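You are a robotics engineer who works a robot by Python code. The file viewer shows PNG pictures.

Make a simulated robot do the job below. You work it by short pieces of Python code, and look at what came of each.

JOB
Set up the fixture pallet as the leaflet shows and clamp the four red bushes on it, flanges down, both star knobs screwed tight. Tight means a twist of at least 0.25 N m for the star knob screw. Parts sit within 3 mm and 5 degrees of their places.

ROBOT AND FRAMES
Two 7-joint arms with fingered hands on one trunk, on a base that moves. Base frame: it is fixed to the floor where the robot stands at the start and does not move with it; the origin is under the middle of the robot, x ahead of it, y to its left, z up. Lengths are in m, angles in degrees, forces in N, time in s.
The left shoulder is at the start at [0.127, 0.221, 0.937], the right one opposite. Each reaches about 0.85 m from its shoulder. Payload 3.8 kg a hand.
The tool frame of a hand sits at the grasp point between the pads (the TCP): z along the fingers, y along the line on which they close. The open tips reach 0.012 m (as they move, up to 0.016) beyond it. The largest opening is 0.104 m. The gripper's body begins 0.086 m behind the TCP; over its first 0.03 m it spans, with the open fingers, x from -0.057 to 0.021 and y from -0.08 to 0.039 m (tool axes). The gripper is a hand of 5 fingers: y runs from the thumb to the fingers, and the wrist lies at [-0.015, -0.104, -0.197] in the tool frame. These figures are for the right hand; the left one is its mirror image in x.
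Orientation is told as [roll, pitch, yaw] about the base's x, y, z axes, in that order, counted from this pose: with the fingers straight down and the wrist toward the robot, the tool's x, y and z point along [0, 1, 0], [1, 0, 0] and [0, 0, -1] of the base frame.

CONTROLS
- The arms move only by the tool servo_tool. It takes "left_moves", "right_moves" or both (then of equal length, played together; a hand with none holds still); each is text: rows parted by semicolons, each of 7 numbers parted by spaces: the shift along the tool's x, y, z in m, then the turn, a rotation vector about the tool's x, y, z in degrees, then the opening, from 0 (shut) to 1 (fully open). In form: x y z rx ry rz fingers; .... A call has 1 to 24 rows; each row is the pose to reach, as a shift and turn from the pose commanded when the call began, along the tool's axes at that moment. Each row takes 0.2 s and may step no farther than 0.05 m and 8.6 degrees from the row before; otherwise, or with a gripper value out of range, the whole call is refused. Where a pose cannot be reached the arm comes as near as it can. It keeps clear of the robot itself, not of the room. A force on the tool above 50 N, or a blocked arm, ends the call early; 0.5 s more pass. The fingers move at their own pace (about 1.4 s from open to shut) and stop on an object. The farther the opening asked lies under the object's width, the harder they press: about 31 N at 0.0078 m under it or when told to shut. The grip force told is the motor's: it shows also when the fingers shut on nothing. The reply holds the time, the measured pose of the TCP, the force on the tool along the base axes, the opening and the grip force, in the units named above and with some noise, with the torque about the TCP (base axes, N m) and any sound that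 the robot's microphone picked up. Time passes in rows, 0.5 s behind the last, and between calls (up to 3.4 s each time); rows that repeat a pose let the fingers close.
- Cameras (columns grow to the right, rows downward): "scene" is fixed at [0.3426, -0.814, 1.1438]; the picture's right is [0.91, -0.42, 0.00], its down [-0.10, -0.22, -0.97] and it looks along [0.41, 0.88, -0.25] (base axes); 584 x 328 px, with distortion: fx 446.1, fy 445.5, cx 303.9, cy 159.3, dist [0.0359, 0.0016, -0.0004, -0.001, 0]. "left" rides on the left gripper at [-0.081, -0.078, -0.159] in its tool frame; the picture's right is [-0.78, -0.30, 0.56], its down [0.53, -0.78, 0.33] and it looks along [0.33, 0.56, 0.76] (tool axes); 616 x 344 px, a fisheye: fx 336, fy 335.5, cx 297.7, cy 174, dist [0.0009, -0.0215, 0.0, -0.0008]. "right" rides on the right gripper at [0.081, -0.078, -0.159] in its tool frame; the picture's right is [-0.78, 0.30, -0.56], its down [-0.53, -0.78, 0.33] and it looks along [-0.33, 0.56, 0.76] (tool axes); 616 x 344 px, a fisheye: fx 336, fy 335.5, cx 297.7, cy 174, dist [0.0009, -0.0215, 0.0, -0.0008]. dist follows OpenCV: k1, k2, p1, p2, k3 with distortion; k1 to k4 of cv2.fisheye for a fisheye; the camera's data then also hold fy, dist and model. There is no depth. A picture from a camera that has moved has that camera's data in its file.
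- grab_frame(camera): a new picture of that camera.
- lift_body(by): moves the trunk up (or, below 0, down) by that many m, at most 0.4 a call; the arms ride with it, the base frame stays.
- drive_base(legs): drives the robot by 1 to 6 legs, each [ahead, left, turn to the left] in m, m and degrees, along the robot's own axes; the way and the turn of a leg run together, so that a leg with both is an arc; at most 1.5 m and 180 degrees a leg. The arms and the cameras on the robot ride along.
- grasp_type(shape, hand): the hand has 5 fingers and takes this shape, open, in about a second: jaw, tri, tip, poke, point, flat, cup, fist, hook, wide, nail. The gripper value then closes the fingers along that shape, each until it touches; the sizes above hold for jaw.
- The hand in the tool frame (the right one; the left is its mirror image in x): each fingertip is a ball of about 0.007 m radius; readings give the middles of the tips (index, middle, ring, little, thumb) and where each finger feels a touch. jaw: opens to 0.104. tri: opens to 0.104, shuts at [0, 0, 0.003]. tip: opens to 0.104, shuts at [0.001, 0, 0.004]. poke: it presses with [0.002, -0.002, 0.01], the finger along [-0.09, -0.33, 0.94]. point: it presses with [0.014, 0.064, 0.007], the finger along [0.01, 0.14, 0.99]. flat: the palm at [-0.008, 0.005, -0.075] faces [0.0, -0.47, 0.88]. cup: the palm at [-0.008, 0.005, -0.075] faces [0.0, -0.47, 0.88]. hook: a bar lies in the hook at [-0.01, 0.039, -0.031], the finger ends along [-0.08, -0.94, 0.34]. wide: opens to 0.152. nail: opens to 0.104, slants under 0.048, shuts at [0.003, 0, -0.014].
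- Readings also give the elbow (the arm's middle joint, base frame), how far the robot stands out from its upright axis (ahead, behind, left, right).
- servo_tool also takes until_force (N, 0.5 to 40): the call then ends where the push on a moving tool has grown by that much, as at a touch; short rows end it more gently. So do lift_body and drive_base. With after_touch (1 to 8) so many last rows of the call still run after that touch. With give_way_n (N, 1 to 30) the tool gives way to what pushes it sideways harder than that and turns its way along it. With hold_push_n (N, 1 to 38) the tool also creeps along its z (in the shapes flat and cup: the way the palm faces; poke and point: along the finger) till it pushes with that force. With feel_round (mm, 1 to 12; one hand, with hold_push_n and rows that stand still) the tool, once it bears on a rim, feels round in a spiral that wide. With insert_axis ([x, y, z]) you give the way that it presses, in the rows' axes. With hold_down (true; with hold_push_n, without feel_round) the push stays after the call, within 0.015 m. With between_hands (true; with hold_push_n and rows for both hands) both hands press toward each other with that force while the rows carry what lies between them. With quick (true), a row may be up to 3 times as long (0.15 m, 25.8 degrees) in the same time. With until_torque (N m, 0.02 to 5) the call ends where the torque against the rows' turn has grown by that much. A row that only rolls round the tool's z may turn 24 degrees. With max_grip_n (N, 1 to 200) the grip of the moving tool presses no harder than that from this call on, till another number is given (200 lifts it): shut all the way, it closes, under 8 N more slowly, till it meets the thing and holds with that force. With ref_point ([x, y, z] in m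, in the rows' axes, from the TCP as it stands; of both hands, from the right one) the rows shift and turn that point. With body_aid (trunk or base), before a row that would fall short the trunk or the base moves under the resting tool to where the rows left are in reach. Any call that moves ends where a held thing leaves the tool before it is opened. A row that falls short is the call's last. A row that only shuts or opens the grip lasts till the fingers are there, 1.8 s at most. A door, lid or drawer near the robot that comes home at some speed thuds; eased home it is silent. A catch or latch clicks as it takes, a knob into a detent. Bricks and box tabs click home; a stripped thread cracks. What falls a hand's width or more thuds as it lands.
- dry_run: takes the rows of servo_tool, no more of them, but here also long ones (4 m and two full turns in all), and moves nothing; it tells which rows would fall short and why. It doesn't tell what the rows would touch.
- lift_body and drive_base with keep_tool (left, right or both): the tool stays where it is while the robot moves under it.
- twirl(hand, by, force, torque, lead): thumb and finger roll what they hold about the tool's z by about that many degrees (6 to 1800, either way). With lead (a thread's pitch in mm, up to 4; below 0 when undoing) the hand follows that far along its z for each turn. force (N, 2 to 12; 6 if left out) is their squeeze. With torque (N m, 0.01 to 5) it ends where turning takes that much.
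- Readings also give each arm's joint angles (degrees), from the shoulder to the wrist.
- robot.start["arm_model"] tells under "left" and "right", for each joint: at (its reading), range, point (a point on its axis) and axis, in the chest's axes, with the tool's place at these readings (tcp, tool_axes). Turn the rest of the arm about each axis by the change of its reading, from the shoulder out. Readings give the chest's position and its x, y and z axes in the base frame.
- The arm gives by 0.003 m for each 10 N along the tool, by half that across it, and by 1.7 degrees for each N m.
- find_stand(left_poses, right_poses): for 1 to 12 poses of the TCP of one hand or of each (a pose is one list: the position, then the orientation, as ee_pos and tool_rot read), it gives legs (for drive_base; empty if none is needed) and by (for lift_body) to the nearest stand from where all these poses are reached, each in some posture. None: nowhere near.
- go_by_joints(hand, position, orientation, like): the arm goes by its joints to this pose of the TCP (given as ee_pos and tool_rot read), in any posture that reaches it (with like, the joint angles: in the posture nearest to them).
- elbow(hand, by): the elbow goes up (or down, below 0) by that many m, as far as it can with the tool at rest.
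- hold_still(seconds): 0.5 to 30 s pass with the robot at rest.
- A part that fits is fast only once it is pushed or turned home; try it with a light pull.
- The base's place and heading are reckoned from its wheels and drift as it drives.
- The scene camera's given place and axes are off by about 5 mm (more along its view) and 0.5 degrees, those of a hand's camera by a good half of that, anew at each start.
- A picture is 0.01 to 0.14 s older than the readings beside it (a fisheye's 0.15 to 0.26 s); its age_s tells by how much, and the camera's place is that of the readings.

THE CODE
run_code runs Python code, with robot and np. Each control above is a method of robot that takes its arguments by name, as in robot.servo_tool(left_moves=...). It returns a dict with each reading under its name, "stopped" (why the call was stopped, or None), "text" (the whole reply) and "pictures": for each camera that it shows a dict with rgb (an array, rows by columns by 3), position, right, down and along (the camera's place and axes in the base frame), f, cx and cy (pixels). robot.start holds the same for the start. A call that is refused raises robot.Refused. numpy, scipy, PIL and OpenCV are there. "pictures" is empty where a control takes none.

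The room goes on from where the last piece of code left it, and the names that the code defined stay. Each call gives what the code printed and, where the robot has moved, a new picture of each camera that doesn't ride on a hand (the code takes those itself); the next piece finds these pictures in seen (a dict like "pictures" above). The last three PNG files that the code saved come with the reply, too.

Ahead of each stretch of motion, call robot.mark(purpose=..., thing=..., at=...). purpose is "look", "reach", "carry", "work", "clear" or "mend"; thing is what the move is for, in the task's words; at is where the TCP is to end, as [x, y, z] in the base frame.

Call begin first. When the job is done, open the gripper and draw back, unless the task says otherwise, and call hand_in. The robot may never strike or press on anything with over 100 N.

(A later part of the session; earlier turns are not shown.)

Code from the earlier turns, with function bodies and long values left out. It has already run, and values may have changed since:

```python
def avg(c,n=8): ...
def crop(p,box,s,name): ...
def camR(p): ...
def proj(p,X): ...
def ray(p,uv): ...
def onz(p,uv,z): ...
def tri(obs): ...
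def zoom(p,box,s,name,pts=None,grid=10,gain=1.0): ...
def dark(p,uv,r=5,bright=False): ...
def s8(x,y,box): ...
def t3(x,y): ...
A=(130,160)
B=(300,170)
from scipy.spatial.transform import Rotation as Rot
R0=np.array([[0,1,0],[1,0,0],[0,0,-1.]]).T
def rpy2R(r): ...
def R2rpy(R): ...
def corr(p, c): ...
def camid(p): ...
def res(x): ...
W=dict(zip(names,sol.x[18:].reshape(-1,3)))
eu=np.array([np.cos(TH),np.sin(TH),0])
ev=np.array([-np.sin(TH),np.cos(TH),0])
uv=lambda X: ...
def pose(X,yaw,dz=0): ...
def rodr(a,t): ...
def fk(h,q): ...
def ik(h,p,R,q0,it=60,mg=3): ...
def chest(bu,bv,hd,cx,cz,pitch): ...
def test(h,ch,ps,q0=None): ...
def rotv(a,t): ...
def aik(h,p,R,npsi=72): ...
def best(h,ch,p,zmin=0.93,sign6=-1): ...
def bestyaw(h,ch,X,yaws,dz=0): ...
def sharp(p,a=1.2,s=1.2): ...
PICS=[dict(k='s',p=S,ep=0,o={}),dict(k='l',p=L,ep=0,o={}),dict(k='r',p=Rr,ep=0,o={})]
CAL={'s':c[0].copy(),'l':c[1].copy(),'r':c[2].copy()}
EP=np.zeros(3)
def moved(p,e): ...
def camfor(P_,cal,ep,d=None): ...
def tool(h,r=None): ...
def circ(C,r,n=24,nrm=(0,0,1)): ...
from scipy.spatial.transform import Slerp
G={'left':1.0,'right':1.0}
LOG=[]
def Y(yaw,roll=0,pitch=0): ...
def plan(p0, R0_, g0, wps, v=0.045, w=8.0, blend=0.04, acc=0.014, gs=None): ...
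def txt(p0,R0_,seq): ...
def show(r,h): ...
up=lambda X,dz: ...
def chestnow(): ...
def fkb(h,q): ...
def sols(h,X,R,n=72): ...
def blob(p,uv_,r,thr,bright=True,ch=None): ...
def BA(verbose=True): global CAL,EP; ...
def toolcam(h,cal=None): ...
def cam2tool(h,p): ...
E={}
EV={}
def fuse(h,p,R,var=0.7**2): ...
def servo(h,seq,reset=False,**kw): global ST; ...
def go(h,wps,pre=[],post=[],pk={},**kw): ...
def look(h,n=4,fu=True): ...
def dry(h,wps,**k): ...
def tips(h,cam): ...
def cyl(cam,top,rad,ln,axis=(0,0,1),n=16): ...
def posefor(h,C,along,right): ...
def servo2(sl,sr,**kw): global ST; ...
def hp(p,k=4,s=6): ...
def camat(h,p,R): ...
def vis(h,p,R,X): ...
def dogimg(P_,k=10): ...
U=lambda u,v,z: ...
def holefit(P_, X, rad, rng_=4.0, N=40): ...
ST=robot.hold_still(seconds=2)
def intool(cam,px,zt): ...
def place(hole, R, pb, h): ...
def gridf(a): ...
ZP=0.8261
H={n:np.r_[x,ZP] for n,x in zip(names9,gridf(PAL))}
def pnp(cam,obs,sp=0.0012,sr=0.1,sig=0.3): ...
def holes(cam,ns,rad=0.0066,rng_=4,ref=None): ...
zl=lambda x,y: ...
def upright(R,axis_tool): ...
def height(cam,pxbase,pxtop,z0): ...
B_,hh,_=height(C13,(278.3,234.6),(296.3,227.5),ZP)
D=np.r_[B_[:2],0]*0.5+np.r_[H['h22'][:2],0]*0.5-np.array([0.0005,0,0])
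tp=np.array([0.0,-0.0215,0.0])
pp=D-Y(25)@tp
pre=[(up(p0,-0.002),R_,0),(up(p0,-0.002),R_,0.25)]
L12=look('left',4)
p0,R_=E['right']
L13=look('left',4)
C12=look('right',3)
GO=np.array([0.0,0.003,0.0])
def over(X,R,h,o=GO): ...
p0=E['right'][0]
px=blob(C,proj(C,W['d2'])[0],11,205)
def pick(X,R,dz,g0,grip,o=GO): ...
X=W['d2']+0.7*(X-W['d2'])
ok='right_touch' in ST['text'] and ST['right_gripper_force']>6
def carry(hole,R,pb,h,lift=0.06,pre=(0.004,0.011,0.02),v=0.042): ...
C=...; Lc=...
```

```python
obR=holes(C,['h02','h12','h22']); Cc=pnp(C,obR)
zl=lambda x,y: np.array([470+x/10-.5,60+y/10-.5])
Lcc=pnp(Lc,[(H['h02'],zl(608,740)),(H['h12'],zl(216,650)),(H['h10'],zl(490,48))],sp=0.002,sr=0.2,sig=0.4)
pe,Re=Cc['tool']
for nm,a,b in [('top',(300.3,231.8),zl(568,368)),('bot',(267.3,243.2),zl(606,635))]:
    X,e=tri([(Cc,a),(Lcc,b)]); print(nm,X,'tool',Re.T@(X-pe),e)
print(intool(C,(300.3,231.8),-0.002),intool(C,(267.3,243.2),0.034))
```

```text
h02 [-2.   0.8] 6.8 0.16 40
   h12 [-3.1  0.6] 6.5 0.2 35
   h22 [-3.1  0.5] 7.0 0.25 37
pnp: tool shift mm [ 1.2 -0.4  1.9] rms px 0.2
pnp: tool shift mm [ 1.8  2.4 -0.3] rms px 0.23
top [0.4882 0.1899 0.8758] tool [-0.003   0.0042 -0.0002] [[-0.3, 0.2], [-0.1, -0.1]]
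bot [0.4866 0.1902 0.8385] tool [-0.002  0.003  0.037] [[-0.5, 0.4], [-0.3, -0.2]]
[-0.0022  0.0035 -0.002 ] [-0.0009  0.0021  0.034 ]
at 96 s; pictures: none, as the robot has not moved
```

```python
def insert(cam,hole,ptop,pbot,Rn,depth,f=7,hs=(0.008,0.005,0.003,0.001,-0.001),step=0.004,g=0):
    Rv=upright(Rn,pbot-ptop); print('rpy',R2rpy(Rv)); E['right']=cam['tool']
    sl_=Slerp([0,1],Rot.from_matrix([E['right'][1],Rv]))
    hh=list(hs)+list(-np.arange(-hs[-1]+step,depth+0.0049,step))
    seq=[(place(hole,sl_(min(1,(i+1)/2)).as_matrix(),pbot,h),sl_(min(1,(i+1)/2)).as_matrix(),g) for i,h in enumerate(hh)]
    r=servo('right',seq,reset=True,until_force=f)
    dep=(hole[2]-(E['right'][0]+E['right'][1]@pbot)[2]); print('depth mm',dep*1000); return dep
dep=insert(Cc,H['h02'],np.array([-0.0028,0.004,-0.0005]),np.array([-0.0017,0.0028,0.0365]),Y(25),0.019)
C=look('right',3); zoom(C,(230,190,340,290),8,'a.png')
Lc=look('left',4); zoom(Lc,(470,60,570,160),8,'b.png')
```

```text
rpy [-1.7029 -1.8568 25.0276]
t 98.2 right [0.48   0.1936 0.8411] [-1.8, -2.0, 25.1] F [1.4, -4.4, 3.1] T [-0.02, -0.07, 0.04] gap 0.0023 grip 10.0 q [68.3, 15.3, -95.0, 110.8, 24.3, -101.1, 103.9] stopped: None
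    right_touch: [[0.0054, 0.0045, 0.0066], [-0.0065, 0.0059, 0.006], -, -, [-0.0005, -0.0038, 0.002]]
    right joints allow a turn about the tool's z of: [70.0, -260.0]
    meas-aim mm [ 0.1 -1.3 -0.3] deg [-0.03 -0.17  0.07]
depth mm 21.308681258680462
at 98 s; pictures: scene, a.png, b.png
```

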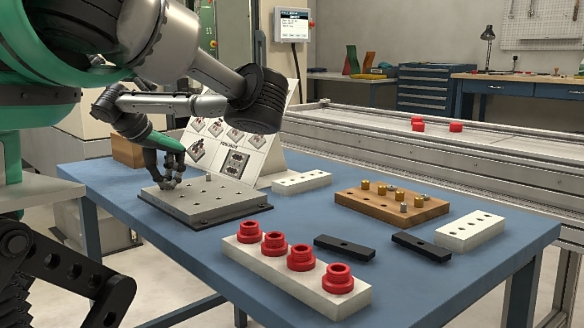

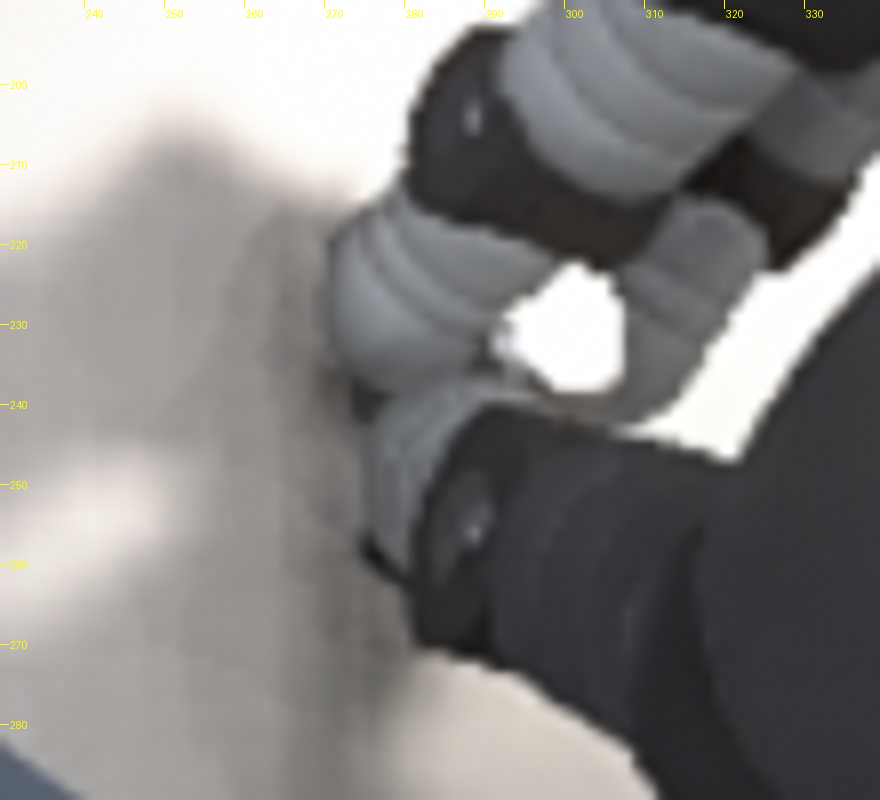

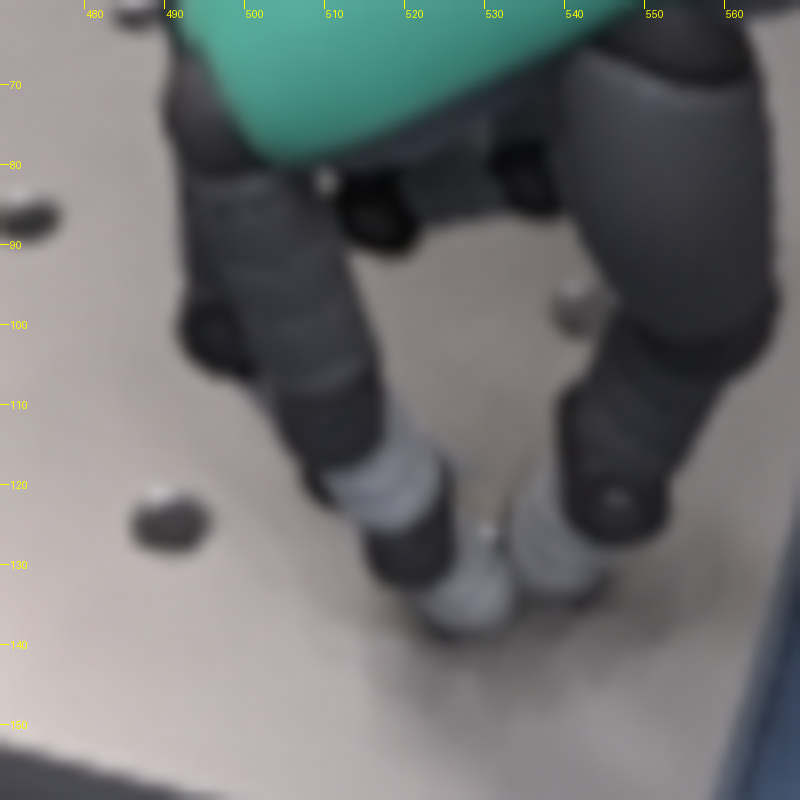

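```python
def leave_to(X,R,g=0.3,lift=0.05,h=0.025,o=GO,zc=None):
    p0,R_=E['right']; zt=zc or max(p0[2]+lift,X[2]+h+0.03); tg=over(X,R,h,o)
    go('right',[(np.r_[p0[:2],zt],R_,g),(np.r_[tg[:2],zt],R,g),(tg,None,None)],pre=[(p0,R_,g)],pk=dict(blend=0.03))
robot.mark(purpose="reach",thing="steel dowel pin 4",at=[float(x) for x in over(W['d3'],Y(25),-0.003)])
leave_to(W['d3'],Y(25))
C=look('right',4); px=blob(C,proj(C,W['d3'])[0],11,205); X=onz(C,px,W['d3'][2])[0]; print(px,(X-W['d3'])*1000)
zoom(C,(220,190,330,290),8,'a.png',pts=cyl(C,X,.005,.0195))
Lc=look('left',4); zoom(Lc,(430,40,590,160),7,'b.png')
```

```text
t 104.0 right [ 0.8804 -0.1377  0.8614] [0.2, 0.0, 25.2] F [-0.3, 0.7, -0.2] T [-0.02, 0.02, -0.01] gap 0.0316 grip 0.0 q [68.4, 80.6, -81.4, 94.8, 60.8, -40.3, 38.8] stopped: None
    right joints allow a turn about the tool's z of: [150.0, -100.0]
    meas-aim mm [-3.1  0.9 -3.5] deg [0.18 0.08 0.2 ]
[278.215  239.6738] [-2.3319 -1.1353  0.    ]
at 104 s; pictures: scene, a.png, b.png
```

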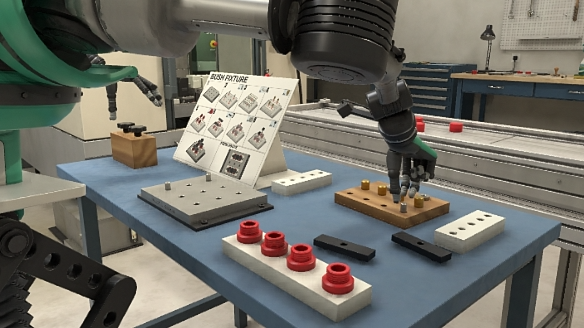

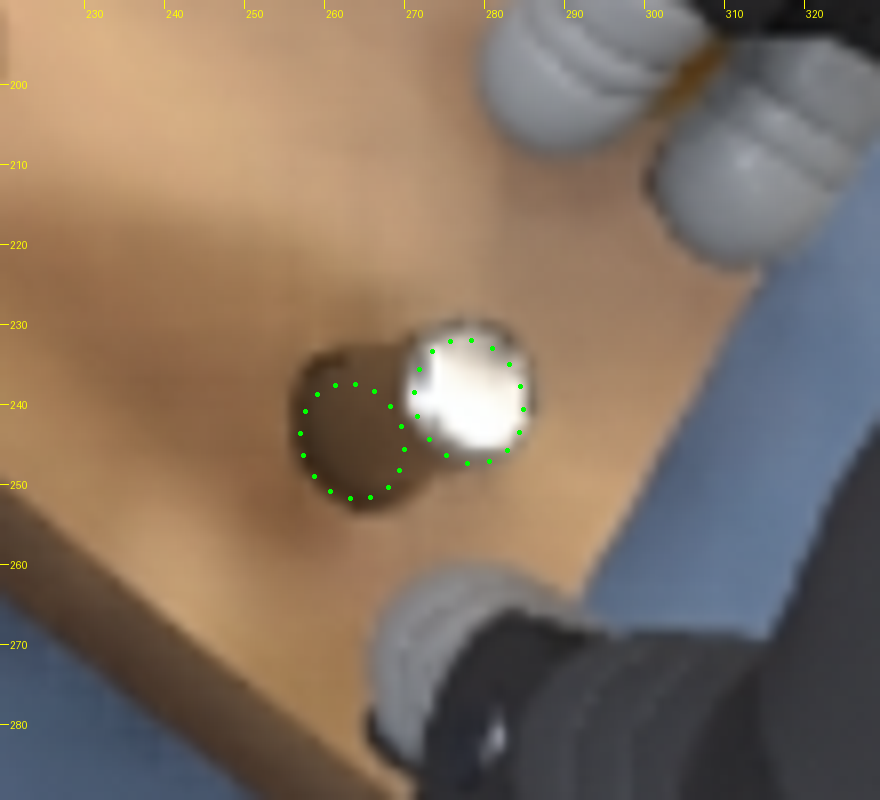

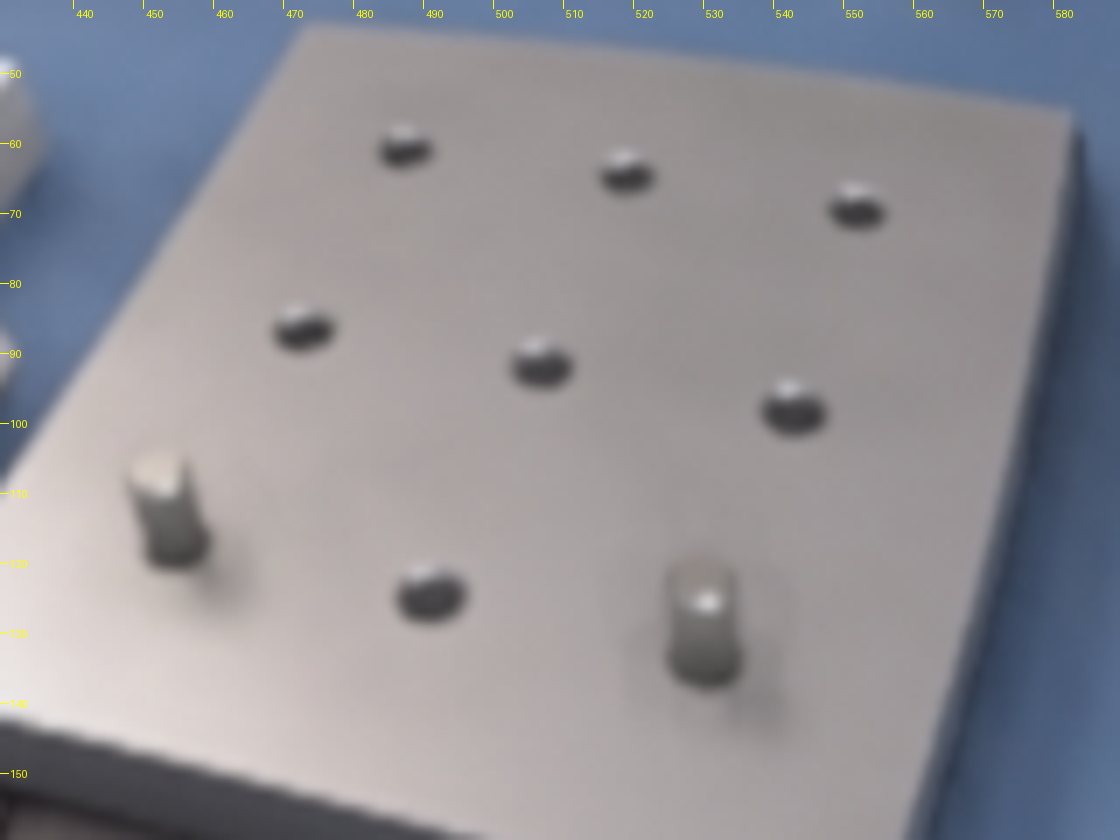

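```python
Cq=avg('right',1); print(cam2tool('right',Cq)[0],E['right'][0],ST['chest position'])
C=look('right',4); px=blob(C,(278.5,239.2),11,205)-[0,0.4]; X=onz(C,px,W['d3'][2])[0]; print(px,(X-W['d3'])*1000)
pick(X,Y(25),-0.004,0.3,9,o=np.array([-0.0005,0.003,0]))
C=look('right',2); zoom(C,(240,190,330,280),7,'a.png',pts=cyl(C,X,.005,.0195))
ok='right_touch' in ST['text'] and ST['right_gripper_force']>6
if ok:
    robot.mark(purpose="carry",thing="steel dowel pin 4",at=[float(x) for x in up(H['h00'],0.015)])
    pbot=np.array([0.0,0.0025,0.035])
    carry(H['h00'],Y(25),pbot,0.012)
    C=look('right',4); pe,Re=C['tool']
    zoom(C,(225,195,325,285),11,'b.png',pts=list(proj(C,circ(pe+Re@pbot,.005,16)))+list(proj(C,circ(H['h00'],.0068,16))))
    Lc=look('left',6); zoom(Lc,(490,20,590,110),10,'c.png',pts=proj(Lc,np.array(list(H.values()))))
```

```text
[ 0.8804 -0.1385  0.8621] [ 0.8804 -0.1381  0.8617] [0.1885, -0.0729, 1.1966]
[278.1975 239.1949] [-2.0479 -1.0578  0.    ]
t 106.1 right [ 0.8816 -0.1384  0.8381] [-0.1, 0.3, 24.6] F [1.9, 0.4, 1.2] T [0.0, -0.02, 0.01] gap 0.0043 grip 0.0 q [69.9, 78.4, -86.8, 91.9, 58.6, -37.3, 41.5] stopped: None
    right_touch: [[0.0046, 0.0081, 0.0093], [-0.0051, 0.0063, 0.0049], -, -, [0.0004, -0.0042, 0.0025]]
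    right joints allow a turn about the tool's z of: [140.0, -10.0]
    meas-aim mm [0.4 0.8 2.2] deg [-0.22  0.23 -0.4 ]
[[0.0094, 0.0092, 0.0055], [-0.0096, 0.0101, 0.0055], [-0.0246, -0.0074, -0.0549], [-0.0352, -0.0077, -0.0623], [0.0005, -0.0118, 0.0023]]
at 106 s; pictures: scene, a.png
```

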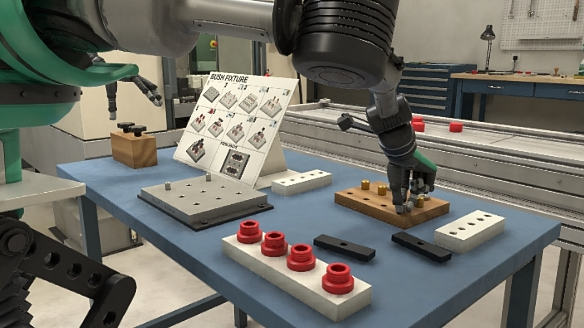

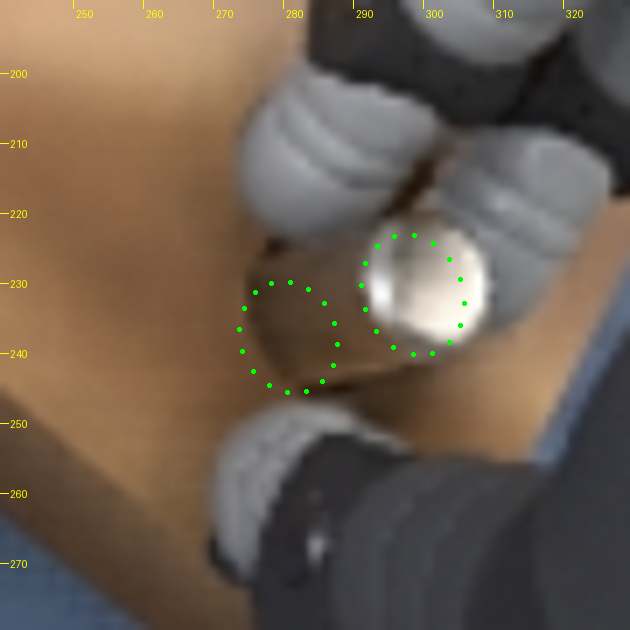

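```python
CMD={}
def servo(h,seq,reset=False,**kw):
    global ST
    p0,R0_=E[h]
    if h not in CMD: CMD[h]=(p0.copy(),R0_.copy())
    r=robot.servo_tool(**{h+'_moves':txt(p0,R0_,seq)},**kw); ST=r; G[h]=seq[-1][2]; LOG.append((h,seq[-1],r)); show(r,h)
    pm,Rm_=tool(h); pc,Rc=CMD[h]; CMD[h]=(pc+Rc@R0_.T@(seq[-1][0]-p0),Rc@R0_.T@seq[-1][1])
    if r['stopped'] or 'hold_push_n' in kw or 'give_way_n' in kw: CMD.pop(h)
    if reset or r['stopped'] or 'hold_push_n' in kw or 'give_way_n' in kw or np.linalg.norm(pm-seq[-1][0])>0.003: EV[h]=None
    else:
        EV[h]+=0.05+min(0.5,np.linalg.norm(seq[-1][0]-p0)*4); E[h]=(np.array(seq[-1][0]),seq[-1][1])
    print('    meas-aim mm',((pm-seq[-1][0])*1000).round(1),'deg',np.degrees(Rot.from_matrix(Rm_@seq[-1][1].T).as_rotvec()).round(2),'meas-chain',((pm-CMD[h][0])*1000).round(1) if h in CMD else None)
    fuse(h,pm,Rm_); return r
C=look('right',2); zoom(C,(240,190,330,280),7,'a.png',pts=cyl(C,X,.005,.0195))
p0,R_=E['right']; servo('right',[(p0,R_,0)]); print(ST['right_fingertips'])
ok='right_touch' in ST['text'] and ST['right_gripper_force']>6
if ok:
    robot.mark(purpose="carry",thing="steel dowel pin 4",at=[float(x) for x in up(H['h00'],0.015)])
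    pbot=np.array([0.0,0.0025,0.035])
    carry(H['h00'],Y(25),pbot,0.012)
    C=look('right',4); pe,Re=C['tool']
    zoom(C,(225,195,325,285),11,'b.png',pts=list(proj(C,circ(pe+Re@pbot,.005,16)))+list(proj(C,circ(H['h00'],.0068,16))))
    Lc=look('left',6); zoom(Lc,(490,20,590,110),10,'c.png',pts=proj(Lc,np.array(list(H.values()))))
```

```text
t 106.8 right [ 0.8813 -0.1385  0.8377] [-0.1, 0.3, 24.6] F [2.6, 0.4, 1.2] T [0.02, -0.03, 0.0] gap 0.0031 grip 9.2 q [69.8, 78.4, -86.8, 91.9, 58.5, -37.3, 41.6] stopped: None
    right_mean force: [1.29, 0.68, 1.3]
    right_touch: [[0.0051, 0.0062, 0.005], [-0.0041, 0.0053, 0.0075], -, -, [0.0, -0.0038, 0.0027]]
    right joints allow a turn about the tool's z of: [140.0, -10.0]
    meas-aim mm [-0.6  0.5  1. ] deg [-0.08  0.11 -0.2 ] meas-chain [-0.6  0.5  1. ]
[[0.0093, 0.0082, 0.0042], [-0.0082, 0.0085, 0.0041], [-0.0248, -0.0072, -0.0586], [-0.0356, -0.0084, -0.0652], [0.0001, -0.0103, 0.0029]]
t 110.7 right [0.5193 0.0712 0.8739] [-0.1, 0.2, 25.0] F [0.3, 0.1, -0.6] T [0.03, 0.0, -0.02] gap 0.0025 grip 8.8 q [68.1, 43.6, -92.9, 137.2, 24.7, -98.8, 102.0] stopped: None
    right_touch: [[0.0054, 0.0055, 0.004], [-0.0051, 0.0049, 0.0038], -, -, [-0.0005, -0.0037, 0.0038]]
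    right joints allow a turn about the tool's z of: [60.0, -270.0]
    meas-aim mm [0.2 0.8 0.8] deg [-0.18  0.14  0.  ] meas-chain [0.2 1.2 1.1]
[[0.0086, 0.0067, 0.0043], [-0.0091, 0.0092, 0.0044], [-0.0251, -0.0045, -0.0663], [-0.0371, -0.0048, -0.0708], [0.0, -0.0084, 0.0029]]
at 111 s; pictures: scene, a.png, b.png, c.png
```

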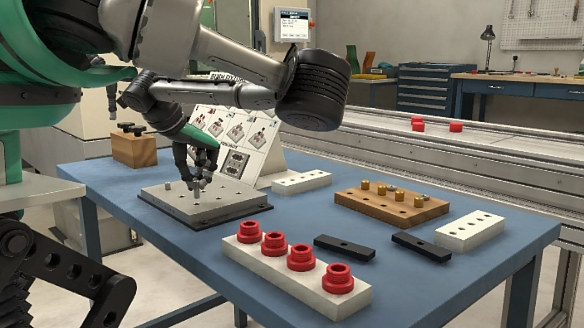

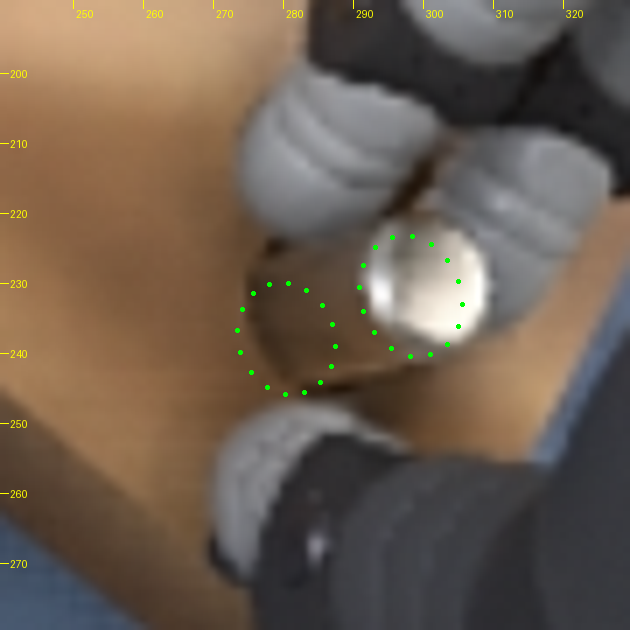

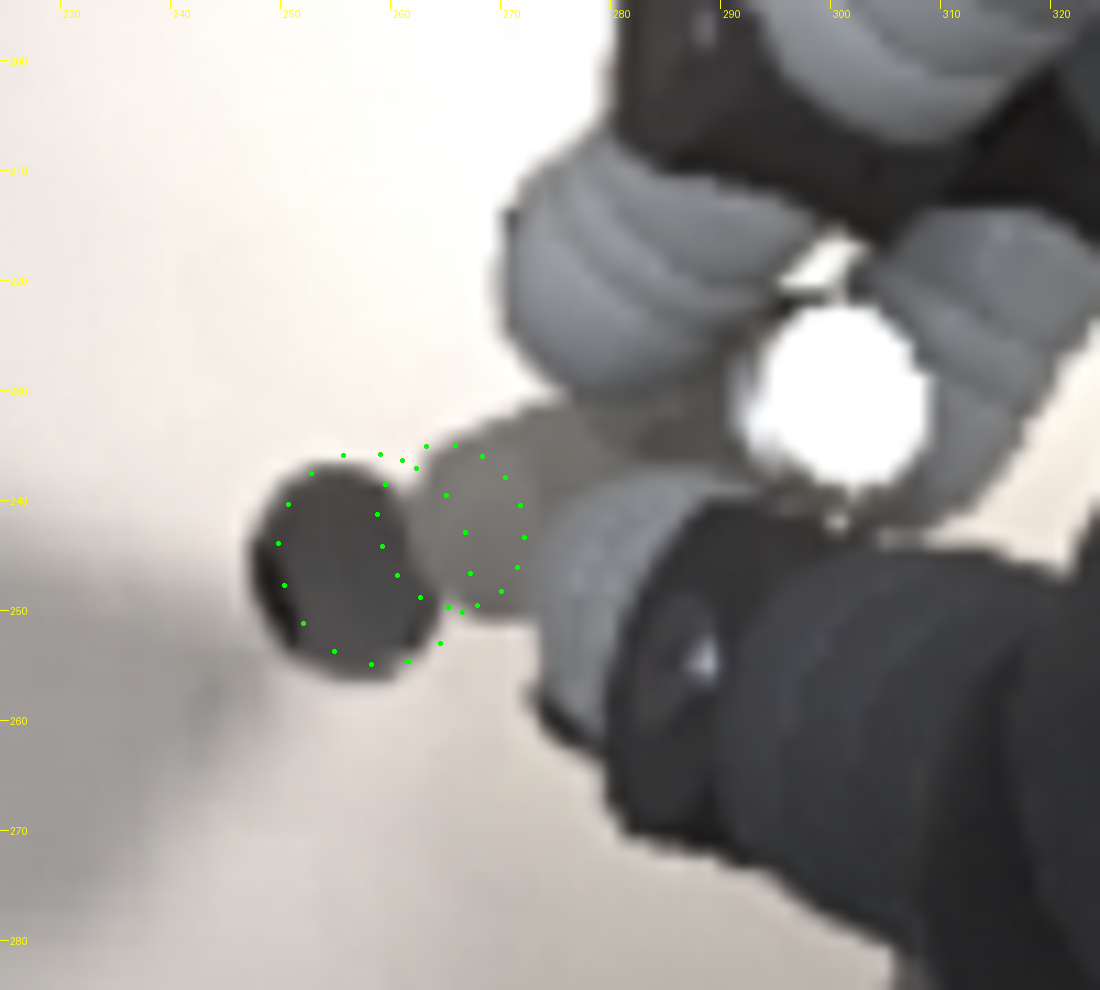

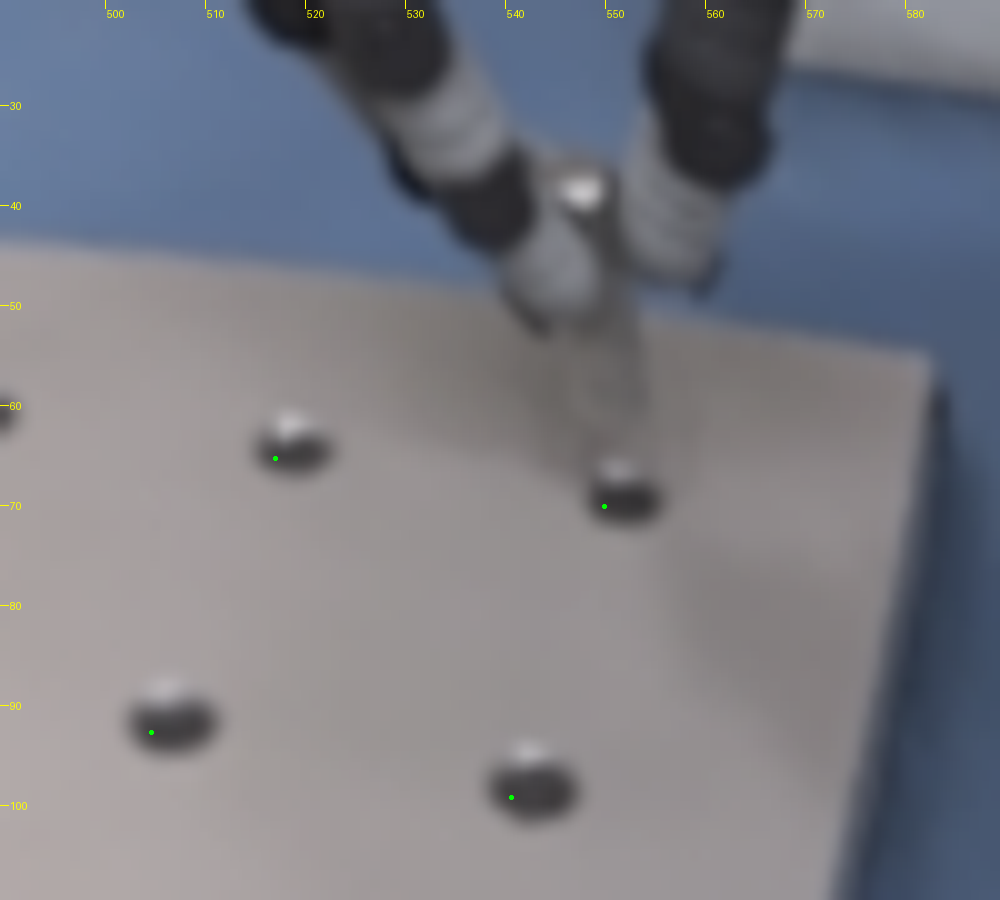

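```python
obR=holes(C,['h00','h10','h20','h11','h21','h01']); Cc=pnp(C,obR)
zl=lambda x,y: np.array([490+x/10-.5,20+y/10-.5])
Lcc=pnp(Lc,[(H['h00'],zl(626,496)),(H['h10'],zl(294,447)),(H['h11'],zl(173,718)),(H['h01'],zl(533,785))],sp=0.002,sr=0.2,sig=0.4)
pe,Re=Cc['tool']; o_=[]
for nm,a,b in [('top',(301.7,230.4),zl(570,162)),('bot',(268.7,242.2),zl(614,412))]:
    X,e=tri([(Cc,a),(Lcc,b)]); o_.append(Re.T@(X-pe)); print(nm,X,'tool',o_[-1],e)
ptop,pbot=intool(C,(301.7,230.4),-0.003),intool(C,(268.7,242.2),0.034); print(ptop,pbot)
if np.abs(o_[1]-pbot)[:2].max()<0.002:
    dep=insert(Cc,H['h00'],(ptop+o_[0])/2,(pbot+o_[1])/2,Y(25),0.019,f=6)
    C=look('right',3); zoom(C,(230,190,340,290),8,'a.png')
    Lc=look('left',4); zoom(Lc,(490,20,590,110),8,'b.png')
```

```text
h00 [-2.2  0.5] 6.8 0.19 40
   h10 [-2.7  0.7] 6.5 0.17 30
   h20 [-4.  1.] 6.4 0.25 40
   h11 [-3.  -0.2] 6.7 0.2 40
   h21 [-3.7 -0.2] 6.6 0.14 40
   h01 [-2.2 -0.1] 6.8 0.17 40
pnp: tool shift mm [ 1.  -0.3  2.4] rms px 0.2
pnp: tool shift mm [ 1.2  2.1 -0.7] rms px 0.1
top [0.5245 0.0705 0.8776] tool [-0.0025  0.0044 -0.0023] [[-0.3, 0.3], [-0.1, -0.1]]
bot [0.5234 0.0702 0.839 ] tool [-0.0022  0.0032  0.0362] [[-0.9, 1.0], [-0.5, -0.4]]
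[-0.0023  0.0043 -0.003 ] [-0.0016  0.0033  0.034 ]
rpy [-0.7462 -1.6278 25.0106]
t 113.5 right [0.5175 0.0724 0.8401] [-0.5, -1.3, 25.0] F [-0.4, 0.1, 1.3] T [-0.01, -0.03, -0.01] gap 0.0025 grip 8.8 q [64.9, 42.3, -96.7, 134.1, 17.7, -97.0, 103.4] stopped: stopped in row 10 (right hand): the force on the tool changed by as much as was asked; the commanded pose now lies on the row's line, as far along as the tool got
    right_touch: [[0.005, 0.0047, 0.0049], [-0.0055, 0.0058, 0.0044], -, -, [-0.0002, -0.0049, 0.0041]]
    right joints allow a turn about the tool's z of: [60.0, -270.0]
    stopped in row 10 (right hand): the force on the tool changed by as much as was asked; the commanded pose now lies on the row's line, as far along as the tool got
    meas-aim mm [1.  0.6 0. ] deg [ 0.08  0.4  -0.  ] meas-chain None
depth mm 21.017054016271185
at 114 s; pictures: scene, a.png, b.png
```

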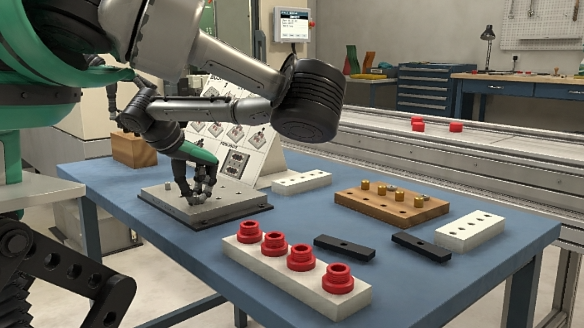

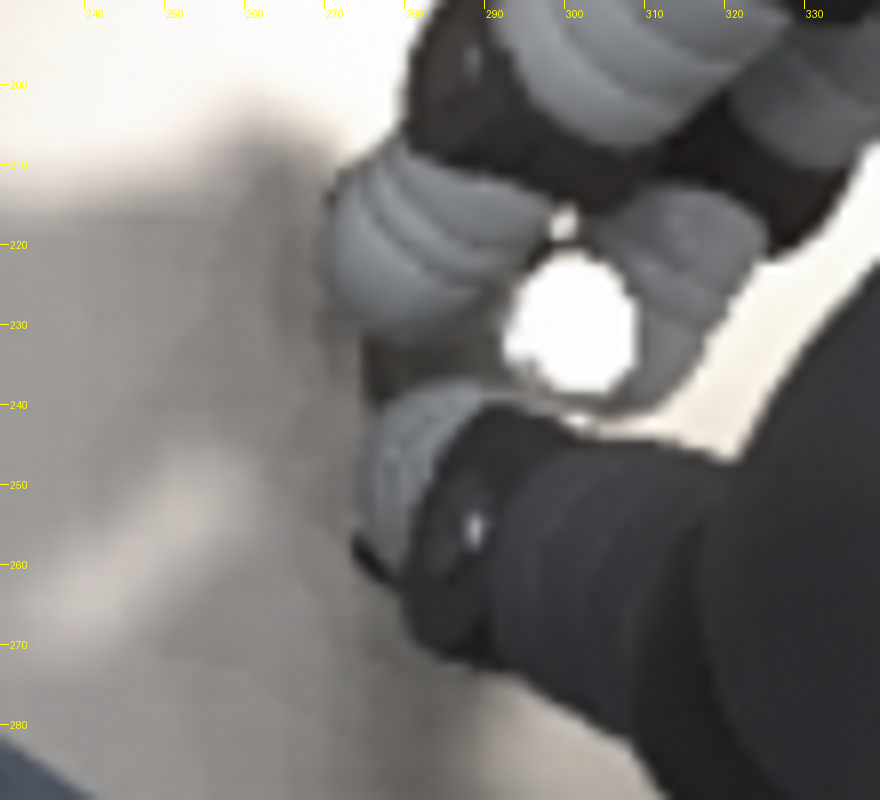

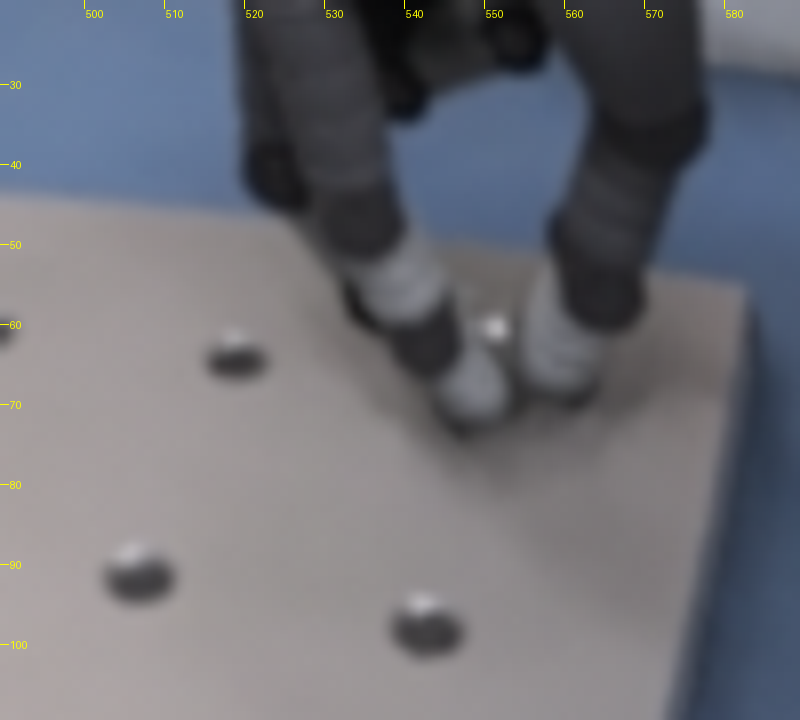

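```python
c3=camfor(PICS[3],CAL,EP,PICS[3]['d']); c5=camfor(PICS[5],CAL,EP,PICS[5]['d'])
ZR=W['rA2'][2]
A_=onz(c3,[t3(466,371),t3(541,461),t3(752,308),t3(686,232)],ZR); print([uv(a).round(4) for a in A_])
print('len',np.linalg.norm(A_[0]-A_[3]),np.linalg.norm(A_[1]-A_[2]),'wid',np.linalg.norm(A_[0]-A_[1]),np.linalg.norm(A_[2]-A_[3]))
B2=onz(c5,[t3(110,690),t3(492,273),t3(361,160)],ZR); print([uv(a).round(4) for a in B2],np.linalg.norm(B2[0]-B2[1]),np.linalg.norm(B2[1]-B2[2]))
print('holes',[uv(W['rA%d'%i]).round(4) for i in range(5)],[uv(W['rB%d'%i]).round(4) for i in range(4)])
Sc=camfor(PICS[0],CAL,EP,PICS[0]['d'])
print('thick',height(Sc,s8(1305,672,B),s8(1310,560,B),0.8005)[1:], height(Sc,s8(1255,288,A),s8(1255,208,A),0.8005)[1:])
def Rax(axis,deg): return rodr(np.array(axis,float)/np.linalg.norm(axis),np.radians(deg))
EXT=0.144
def tongs(h,x,y,z,phi=28,beta=0,gam=0,gap=0.012,yaw=0):
    # robot frame; (x,y,z) = middle between the two inner bottom edges
    s=1 if h=='left' else -1
    Rr_=Rax([0,0,1],yaw)@Rax([0,1,0],-gam)@Rax([1,0,0],-s*beta)
    p=np.array([x,y,z])+Rax([0,0,1],yaw)@np.array([0,s*gap/2,0])+Rr_@np.array([0,s*0.0225,EXT+0.003])
    return p,Rr_@Rax([1,0,0],-s*phi)@R0
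def chestS(s):
    pit=np.radians(24.54+(0.05-s)*(24.54-5.45)/0.22); pit=max(pit,0)
    return np.array([-0.0275+0.29*np.sin(pit),0,0.64+s+0.29*np.cos(pit)]),Rax([0,1,0],np.degrees(pit))
print(chestS(0.05),chestS(0.27)[0],chestS(0)[0])
for s_,x,z in [(0,.42,0),(0,.45,0),(0,.48,0),(0,.50,0),(0,.45,.1),(.27,.45,.4),(.27,.5,.6),(.27,.52,.8)]:
    cp,cR=chestS(s_); p,R=tongs('right',x,0,z); r_=aik('right',cR.T@(p-cp),cR.T@R,24)
    print(s_,x,z,'wrist',(p+R@np.array([-.015,-.104,-.197])).round(3))
    if r_ is None: print('   out of reach'); continue
    Q,El,mg,w=r_; Eb=El@cR.T+cp
    for q,e,m in zip(Q,Eb,mg):
        if m>5 and e[1]<-0.2 and abs(q[2])<75: print('   ',q.round(),e.round(2))
```

```text
[array([ 0.7381, -0.0593,  0.8245]), array([ 0.7384, -0.1145,  0.8245]), array([ 0.8945, -0.1151,  0.8245]), array([ 0.8942, -0.0588,  0.8245])]
len 0.15613469459367815 0.15615089682113048 wid 0.055253461848946216 0.05635071020140142
[array([ 0.7377, -0.1139,  0.8245]), array([ 0.8948, -0.1142,  0.8245]), array([ 0.8947, -0.0581,  0.8245])] 0.15713698673782742 0.056064909924284693
holes [array([ 0.7521, -0.0862,  0.8244]), array([ 0.782 , -0.0862,  0.8245]), array([ 0.8159, -0.0863,  0.8245]), array([ 0.85  , -0.0862,  0.8245]), array([ 0.8798, -0.0865,  0.8244])] [array([ 0.7785, -0.5171,  0.8244]), array([ 0.8087, -0.5175,  0.8245]), array([ 0.8435, -0.5179,  0.8244]), array([ 0.8765, -0.5188,  0.8244])]
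thick (np.float64(0.0256), np.float64(0.7472003400404075)) (np.float64(0.0247), np.float64(0.035296943445544064))
(array([0.0929, 0.    , 0.9538]), array([[ 0.9097,  0.    ,  0.4153],
       [ 0.    ,  1.    ,  0.    ],
       [-0.4153,  0.    ,  0.9097]])) [0.     0.     1.1987] [0.1126 0.     0.8939]
0 0.42 0 wrist [ 0.316 -0.134  0.314]
    [  24.    4.  -29.   47.  153.   -5. -112.] [ 0.15 -0.23  0.58]
    [ 21.  -2. -16.  47. 109.  -9. -82.] [ 0.14 -0.2   0.58]
    [ 38.  16. -73.  47.  94.  17. -13.] [ 0.2  -0.27  0.59]
    [ 32.  13. -58.  47.  79.  11. -11.] [ 0.18 -0.26  0.59]
    [ 27.   9. -43.  47.  48.   6.   6.] [ 0.16 -0.25  0.58]
    [ 24.   4. -29.  47. -27.   5.  68.] [ 0.15 -0.23  0.58]
    [ 21.  -2. -16.  47. -71.   9.  98.] [ 0.14 -0.2   0.58]
0 0.45 0 wrist [ 0.346 -0.134  0.314]
    [  32.    7.  -43.   41. -151.   -6. -154.] [ 0.19 -0.24  0.58]
    [  29.    2.  -29.   41.  144.   -6. -103.] [ 0.17 -0.22  0.58]
    [ 42.  13. -73.  41.  88.  14.  -5.] [ 0.22 -0.26  0.59]
    [ 37.  10. -58.  41.  69.   9.   0.] [ 0.2  -0.25  0.59]
    [ 32.   7. -43.  41.  29.   6.  26.] [ 0.19 -0.24  0.58]
    [ 29.   2. -29.  41. -36.   6.  77.] [ 0.17 -0.22  0.58]
0 0.48 0 wrist [ 0.376 -0.134  0.314]
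    [  42.    7.  -58.   33. -133.   -9. -158.] [ 0.23 -0.23  0.59]
    [  36.    0.  -29.   33.  144.   -8. -102.] [ 0.21 -0.21  0.59]
    [ 46.   8. -73.  33.  72.  12.  12.] [ 0.24 -0.24  0.6 ]
    [ 42.   7. -58.  33.  47.   9.  22.] [ 0.23 -0.23  0.59]
    [ 38.   4. -43.  33.   7.   7.  48.] [ 0.22 -0.22  0.59]
    [ 36.   0. -29.  33. -36.   8.  78.] [ 0.21 -0.21  0.59]
0 0.5 0 wrist [ 0.396 -0.134  0.314]
    [  49.    4.  -72.   23. -128.  -13. -148.] [ 0.26 -0.21  0.6 ]
    [  46.    2.  -57.   23. -153.  -11. -137.] [ 0.25 -0.21  0.6 ]
    [ 49.   4. -72.  23.  52.  13.  32.] [ 0.26 -0.21  0.6 ]
    [ 46.   2. -57.  23.  27.  11.  43.] [ 0.25 -0.21  0.6 ]
    [ 44.   0. -43.  23.  -2.  10.  57.] [ 0.24 -0.2   0.6 ]
0 0.45 0.1 wrist [ 0.346 -0.134  0.414]
    [ 39.  32. -72.  81. -30. -24. 113.] [ 0.2  -0.35  0.62]
    [ 29.  27. -55.  81. -21. -20.  91.] [ 0.16 -0.33  0.6 ]
    [ 20.  20. -41.  81.  -7. -18.  63.] [ 0.13 -0.3   0.59]
    [ 14.  12. -29.  81.  11. -18.  33.] [ 0.1  -0.27  0.59]
    [ 10.   2. -17.  81.  24. -21.   6.] [ 0.08 -0.22  0.59]
    [ 39.  32. -72.  81. 150.  24. -67.] [ 0.2  -0.35  0.62]
    [ 29.  27. -55.  81. 159.  20. -89.] [ 0.16 -0.33  0.6 ]
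0.27 0.45 0.4 wrist [ 0.346 -0.134  0.714]
    [ 30.  20. -74.  55. -18. -12. 107.] [ 0.16 -0.29  0.94]
    [ 23.  17. -58.  55.   2. -11.  73.] [ 0.14 -0.28  0.93]
    [ 17.  12. -44.  55.  21. -12.  40.] [ 0.12 -0.26  0.92]
    [ 12.   6. -30.  55.  32. -15.  14.] [ 0.1  -0.24  0.91]
    [ 10.  -1. -17.  55.  37. -19.  -4.] [ 0.09 -0.21  0.91]
    [  17.   12.  -44.   55. -159.   12. -140.] [ 0.12 -0.26  0.92]
    [  12.    6.  -30.   55. -148.   15. -166.] [ 0.1  -0.24  0.91]
0.27 0.5 0.6 wrist [ 0.396 -0.134  0.914]
    [ 42.  38. -70.  95.  22. -38.  79.] [ 0.19 -0.38  1.  ]
    [ 29.  33. -54.  95.  22. -42.  64.] [ 0.16 -0.36  0.97]
    [ 20.  25. -40.  95.  22. -46.  50.] [ 0.13 -0.33  0.94]
    [ 13.  15. -28.  95.  20. -50.  37.] [ 0.1  -0.28  0.91]
    [  8.   4. -18.  95.  17. -53.  24.] [ 0.08 -0.23  0.9 ]
    [  42.   38.  -70.   95. -158.   38. -101.] [ 0.19 -0.38  1.  ]
    [  29.   33.  -54.   95. -158.   42. -116.] [ 0.16 -0.36  0.97]
    [  20.   25.  -40.   95. -158.   46. -130.] [ 0.13 -0.33  0.94]
0.27 0.52 0.8 wrist [ 0.416 -0.134  1.114]
    [ 62.  45. -66. 113.  44. -59.  76.] [ 0.23 -0.41  1.08]
    [ 47.  38. -49. 113.  39. -67.  66.] [ 0.22 -0.38  1.02]
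    [ 37.  28. -36. 113.  33. -74.  56.] [ 0.2  -0.34  0.98]
    [ 30.  17. -25. 113.  27. -80.  45.] [ 0.18 -0.29  0.95]
    [ 25.   4. -17. 113.  19. -85.  34.] [ 0.16 -0.23  0.93]
    [  62.   45.  -66.  113. -136.   59. -104.] [ 0.23 -0.41  1.08]
    [  47.   38.  -49.  113. -141.   67. -114.] [ 0.22 -0.38  1.02]
    [  37.   28.  -36.  113. -147.   74. -124.] [ 0.2  -0.34  0.98]
    [  30.   17.  -25.  113. -153.   80. -135.] [ 0.18 -0.29  0.95]
at 114 s; pictures: none, as the robot has not moved
```

```python
ZT=0.8005
def railR(az,pitch): 
    n=np.array([-np.sin(np.radians(az)),np.cos(np.radians(az)),0]); return Rax(n,pitch)@Y(az+90)
RA=np.r_[W['rA2'][:2],ZT]; azA=np.degrees(np.arctan2(*(W['rA4']-W['rA0'])[1::-1])); RB=np.r_[W['rB2'][:2],ZT]; azB=np.degrees(np.arctan2(*(W['rB3']-W['rB0'])[1::-1])); print(azA,azB)
gA=up(RA,0.017)+0.003*eu; gB=up(RB,0.017)+0.003*eu
p0,R_=E['right']
SA=U(0.60,-0.04,ZP+0.078); SB=U(0.665,-0.215,ZT+0.078)
def dryw(h,wps):
    p0,R0_=E[h]; print(robot.dry_run(**{h+'_moves':txt(p0,R0_,[(p,R,0.5) for p,R in wps])})['text'].split('\n')[0])
w1=[(up(p0,0.06),R_),(up(gA,0.10)-0.04*ev,railR(azA,-35)),(gA,railR(azA,-35)),(up(gA,0.10)-0.06*ev,railR(azA,-35)),(U(0.66,-0.13,0.95),railR(azA,10)),(up(SA,0.03),railR(azA,55)),(SA,railR(azA,55))]
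dryw('right',w1)
w2=w1+[(U(0.66,-0.1,1.02),railR(azA,45)),(U(0.75,-0.3,0.98),railR(azA,0)),(up(gB,0.07),railR(azB,-35)),(gB,railR(azB,-35)),(up(gB,0.10),railR(azB,-35)),(U(0.72,-0.35,0.96),railR(azB-20,10)),(up(SB,0.03),railR(azB-45,55)),(SB,railR(azB-45,55))]
dryw('right',w2)
ch=chestnow()
for nm,p,R in [('gA',gA,railR(azA,-35)),('SA',SA,railR(azA,55)),('gB',gB,railR(azB,-35)),('SB0',SB,railR(azB,55)),('SB45',SB,railR(azB-45,55)),('SB90',SB,railR(azB-90,55))]+[('T%d'%y,up(SB,0.067),Rax([0,0,1],y)@Rax([1,0,0],28)@R0) for y in (17,-28,-73,62,107,152)]:
    b=best('right',ch,list(p)+list(R2rpy(R)),zmin=0.9); print(nm,round(b[0]),None if b[1] is None else (b[1].round(),b[2].round(2)))
b=best('left',ch,list(up(SA,0.067))+list(R2rpy(Rax([0,0,1],17)@Rax([1,0,0],-28)@R0))); print(b)
```

```text
17.067406116973633 16.181090324367606
every row is in reach
every row is in reach
gA 64 (array([ 63.,  44., -77.,  80.,  66., -27., -45.]), array([ 0.62, -0.26,  1.07]))
SA 29 (array([ 70.,  31., -78.,  60., 135., -84., -33.]), array([ 0.62, -0.19,  1.08]))
gB 41 (array([  32.,   49.,    6.,   43.,   87.,  -72., -130.]), array([ 0.57, -0.35,  1.04]))
SB0 13 (array([  73.,   37.,  -89.,   38.,  143., -102.,  -55.]), array([ 0.63, -0.22,  1.1 ]))
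SB45 43 (array([ 16.,  50., -12.,  85., 112., -71., -15.]), array([ 0.53, -0.37,  1.01]))
SB90 25 (array([-25.,  79.,  -4., 119.,   6.,  -5., 126.]), array([ 0.51, -0.46,  1.13]))
T17 11 (array([-10.,  81.,   2., 133.,  48., -48.,  82.]), array([ 0.53, -0.45,  1.14]))
T-28 7 (array([ 125.,   63., -137.,  137.,   39.,  -82.,  157.]), array([ 0.61, -0.35,  1.25]))
T-73 8 (array([ 123.,   34., -134.,  118.,   78.,  -96., -164.]), array([ 0.62, -0.21,  1.29]))
T62 35 (array([ 55.,  81., -60., 109., 112., -46.,  -5.]), array([ 0.57, -0.42,  1.16]))
T107 34 (array([ 82.,  61., -84.,  81., 130., -80., -49.]), array([ 0.62, -0.33,  1.16]))
T152 14 (array([ 103.,   37., -120.,   61.,  143., -101.,  -89.]), array([ 0.64, -0.21,  1.21]))
(np.float64(26.83620618115299), array([ 50.399 ,  29.9782, -52.6921, 117.1638,  45.9239, -70.7806,  57.5902]), array([0.1811, 0.3488, 1.0176]))
at 114 s; pictures: scene
```

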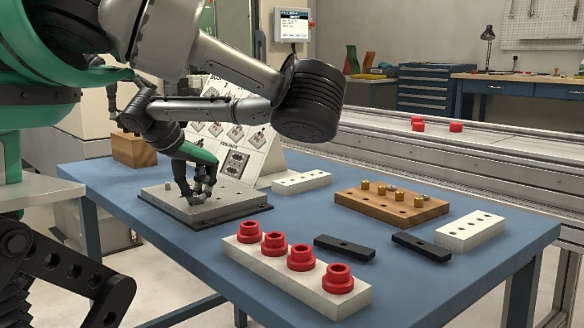

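```python
robot.mark(purpose="mend",thing="white rail 1 (to serve as tongs for the fallen dowel)",at=[float(x) for x in gA])
p0,R_=E['right']; pre_=up(gA,0.04)-0.012*ev
go('right',[(up(p0,0.06),Y(30),0.35),(up(gA,0.09)-0.05*ev-0.03*eu,railR(azA,-33),0.7),(pre_,railR(azA,-35),0.7)],pre=[(p0,R_,0.3)],post=[(pre_,railR(azA,-35),0.7)]); print(ST['right_fingertips'])
def railpts(c,az,z0=0.0,z1=0.024,n=8):
    a=np.array([np.cos(np.radians(az)),np.sin(np.radians(az)),0]); b=np.cross([0,0,1],a); P_=[]
    for z in (z0,z1):
        for t in np.linspace(-1,1,n*2): P_+=[c+a*.078*t+b*.028*s_+[0,0,z] for s_ in (-1,1)]
        for t in np.linspace(-1,1,n): P_+=[c+a*.078*s_+b*.028*t+[0,0,z] for s_ in (-1,1)]
    return np.array(P_)
C=look('right',4); zoom(C,(0,0,616,344),3,'a.png',pts=list(proj(C,railpts(RA,azA)))+tips('right',C),grid=50)
Lc=look('left',4); zoom(Lc,(300,0,616,200),5,'b.png',grid=50)
```

```text
t 118.4 right [0.8089 0.1473 0.8593] [-35.0, 0.3, 107.2] F [0.6, -0.8, -0.5] T [0.02, -0.04, 0.03] gap 0.073 grip 0.0 q [87.9, 48.0, -107.0, 86.0, 73.4, -18.9, -33.8] stopped: None
    right joints allow a turn about the tool's z of: [0.0, 0.0]
    meas-aim mm [-2.5 -1.   1.8] deg [-0.29 -0.09  0.13] meas-chain [-2.5 -1.   1.8]
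[[0.0091, 0.0434, 0.0036], [-0.0077, 0.0428, 0.0036], [-0.0251, -0.0064, -0.0571], [-0.0362, -0.0082, -0.0622], [0.0002, -0.0438, 0.0037]]
at 118 s; pictures: scene, a.png, b.png
```

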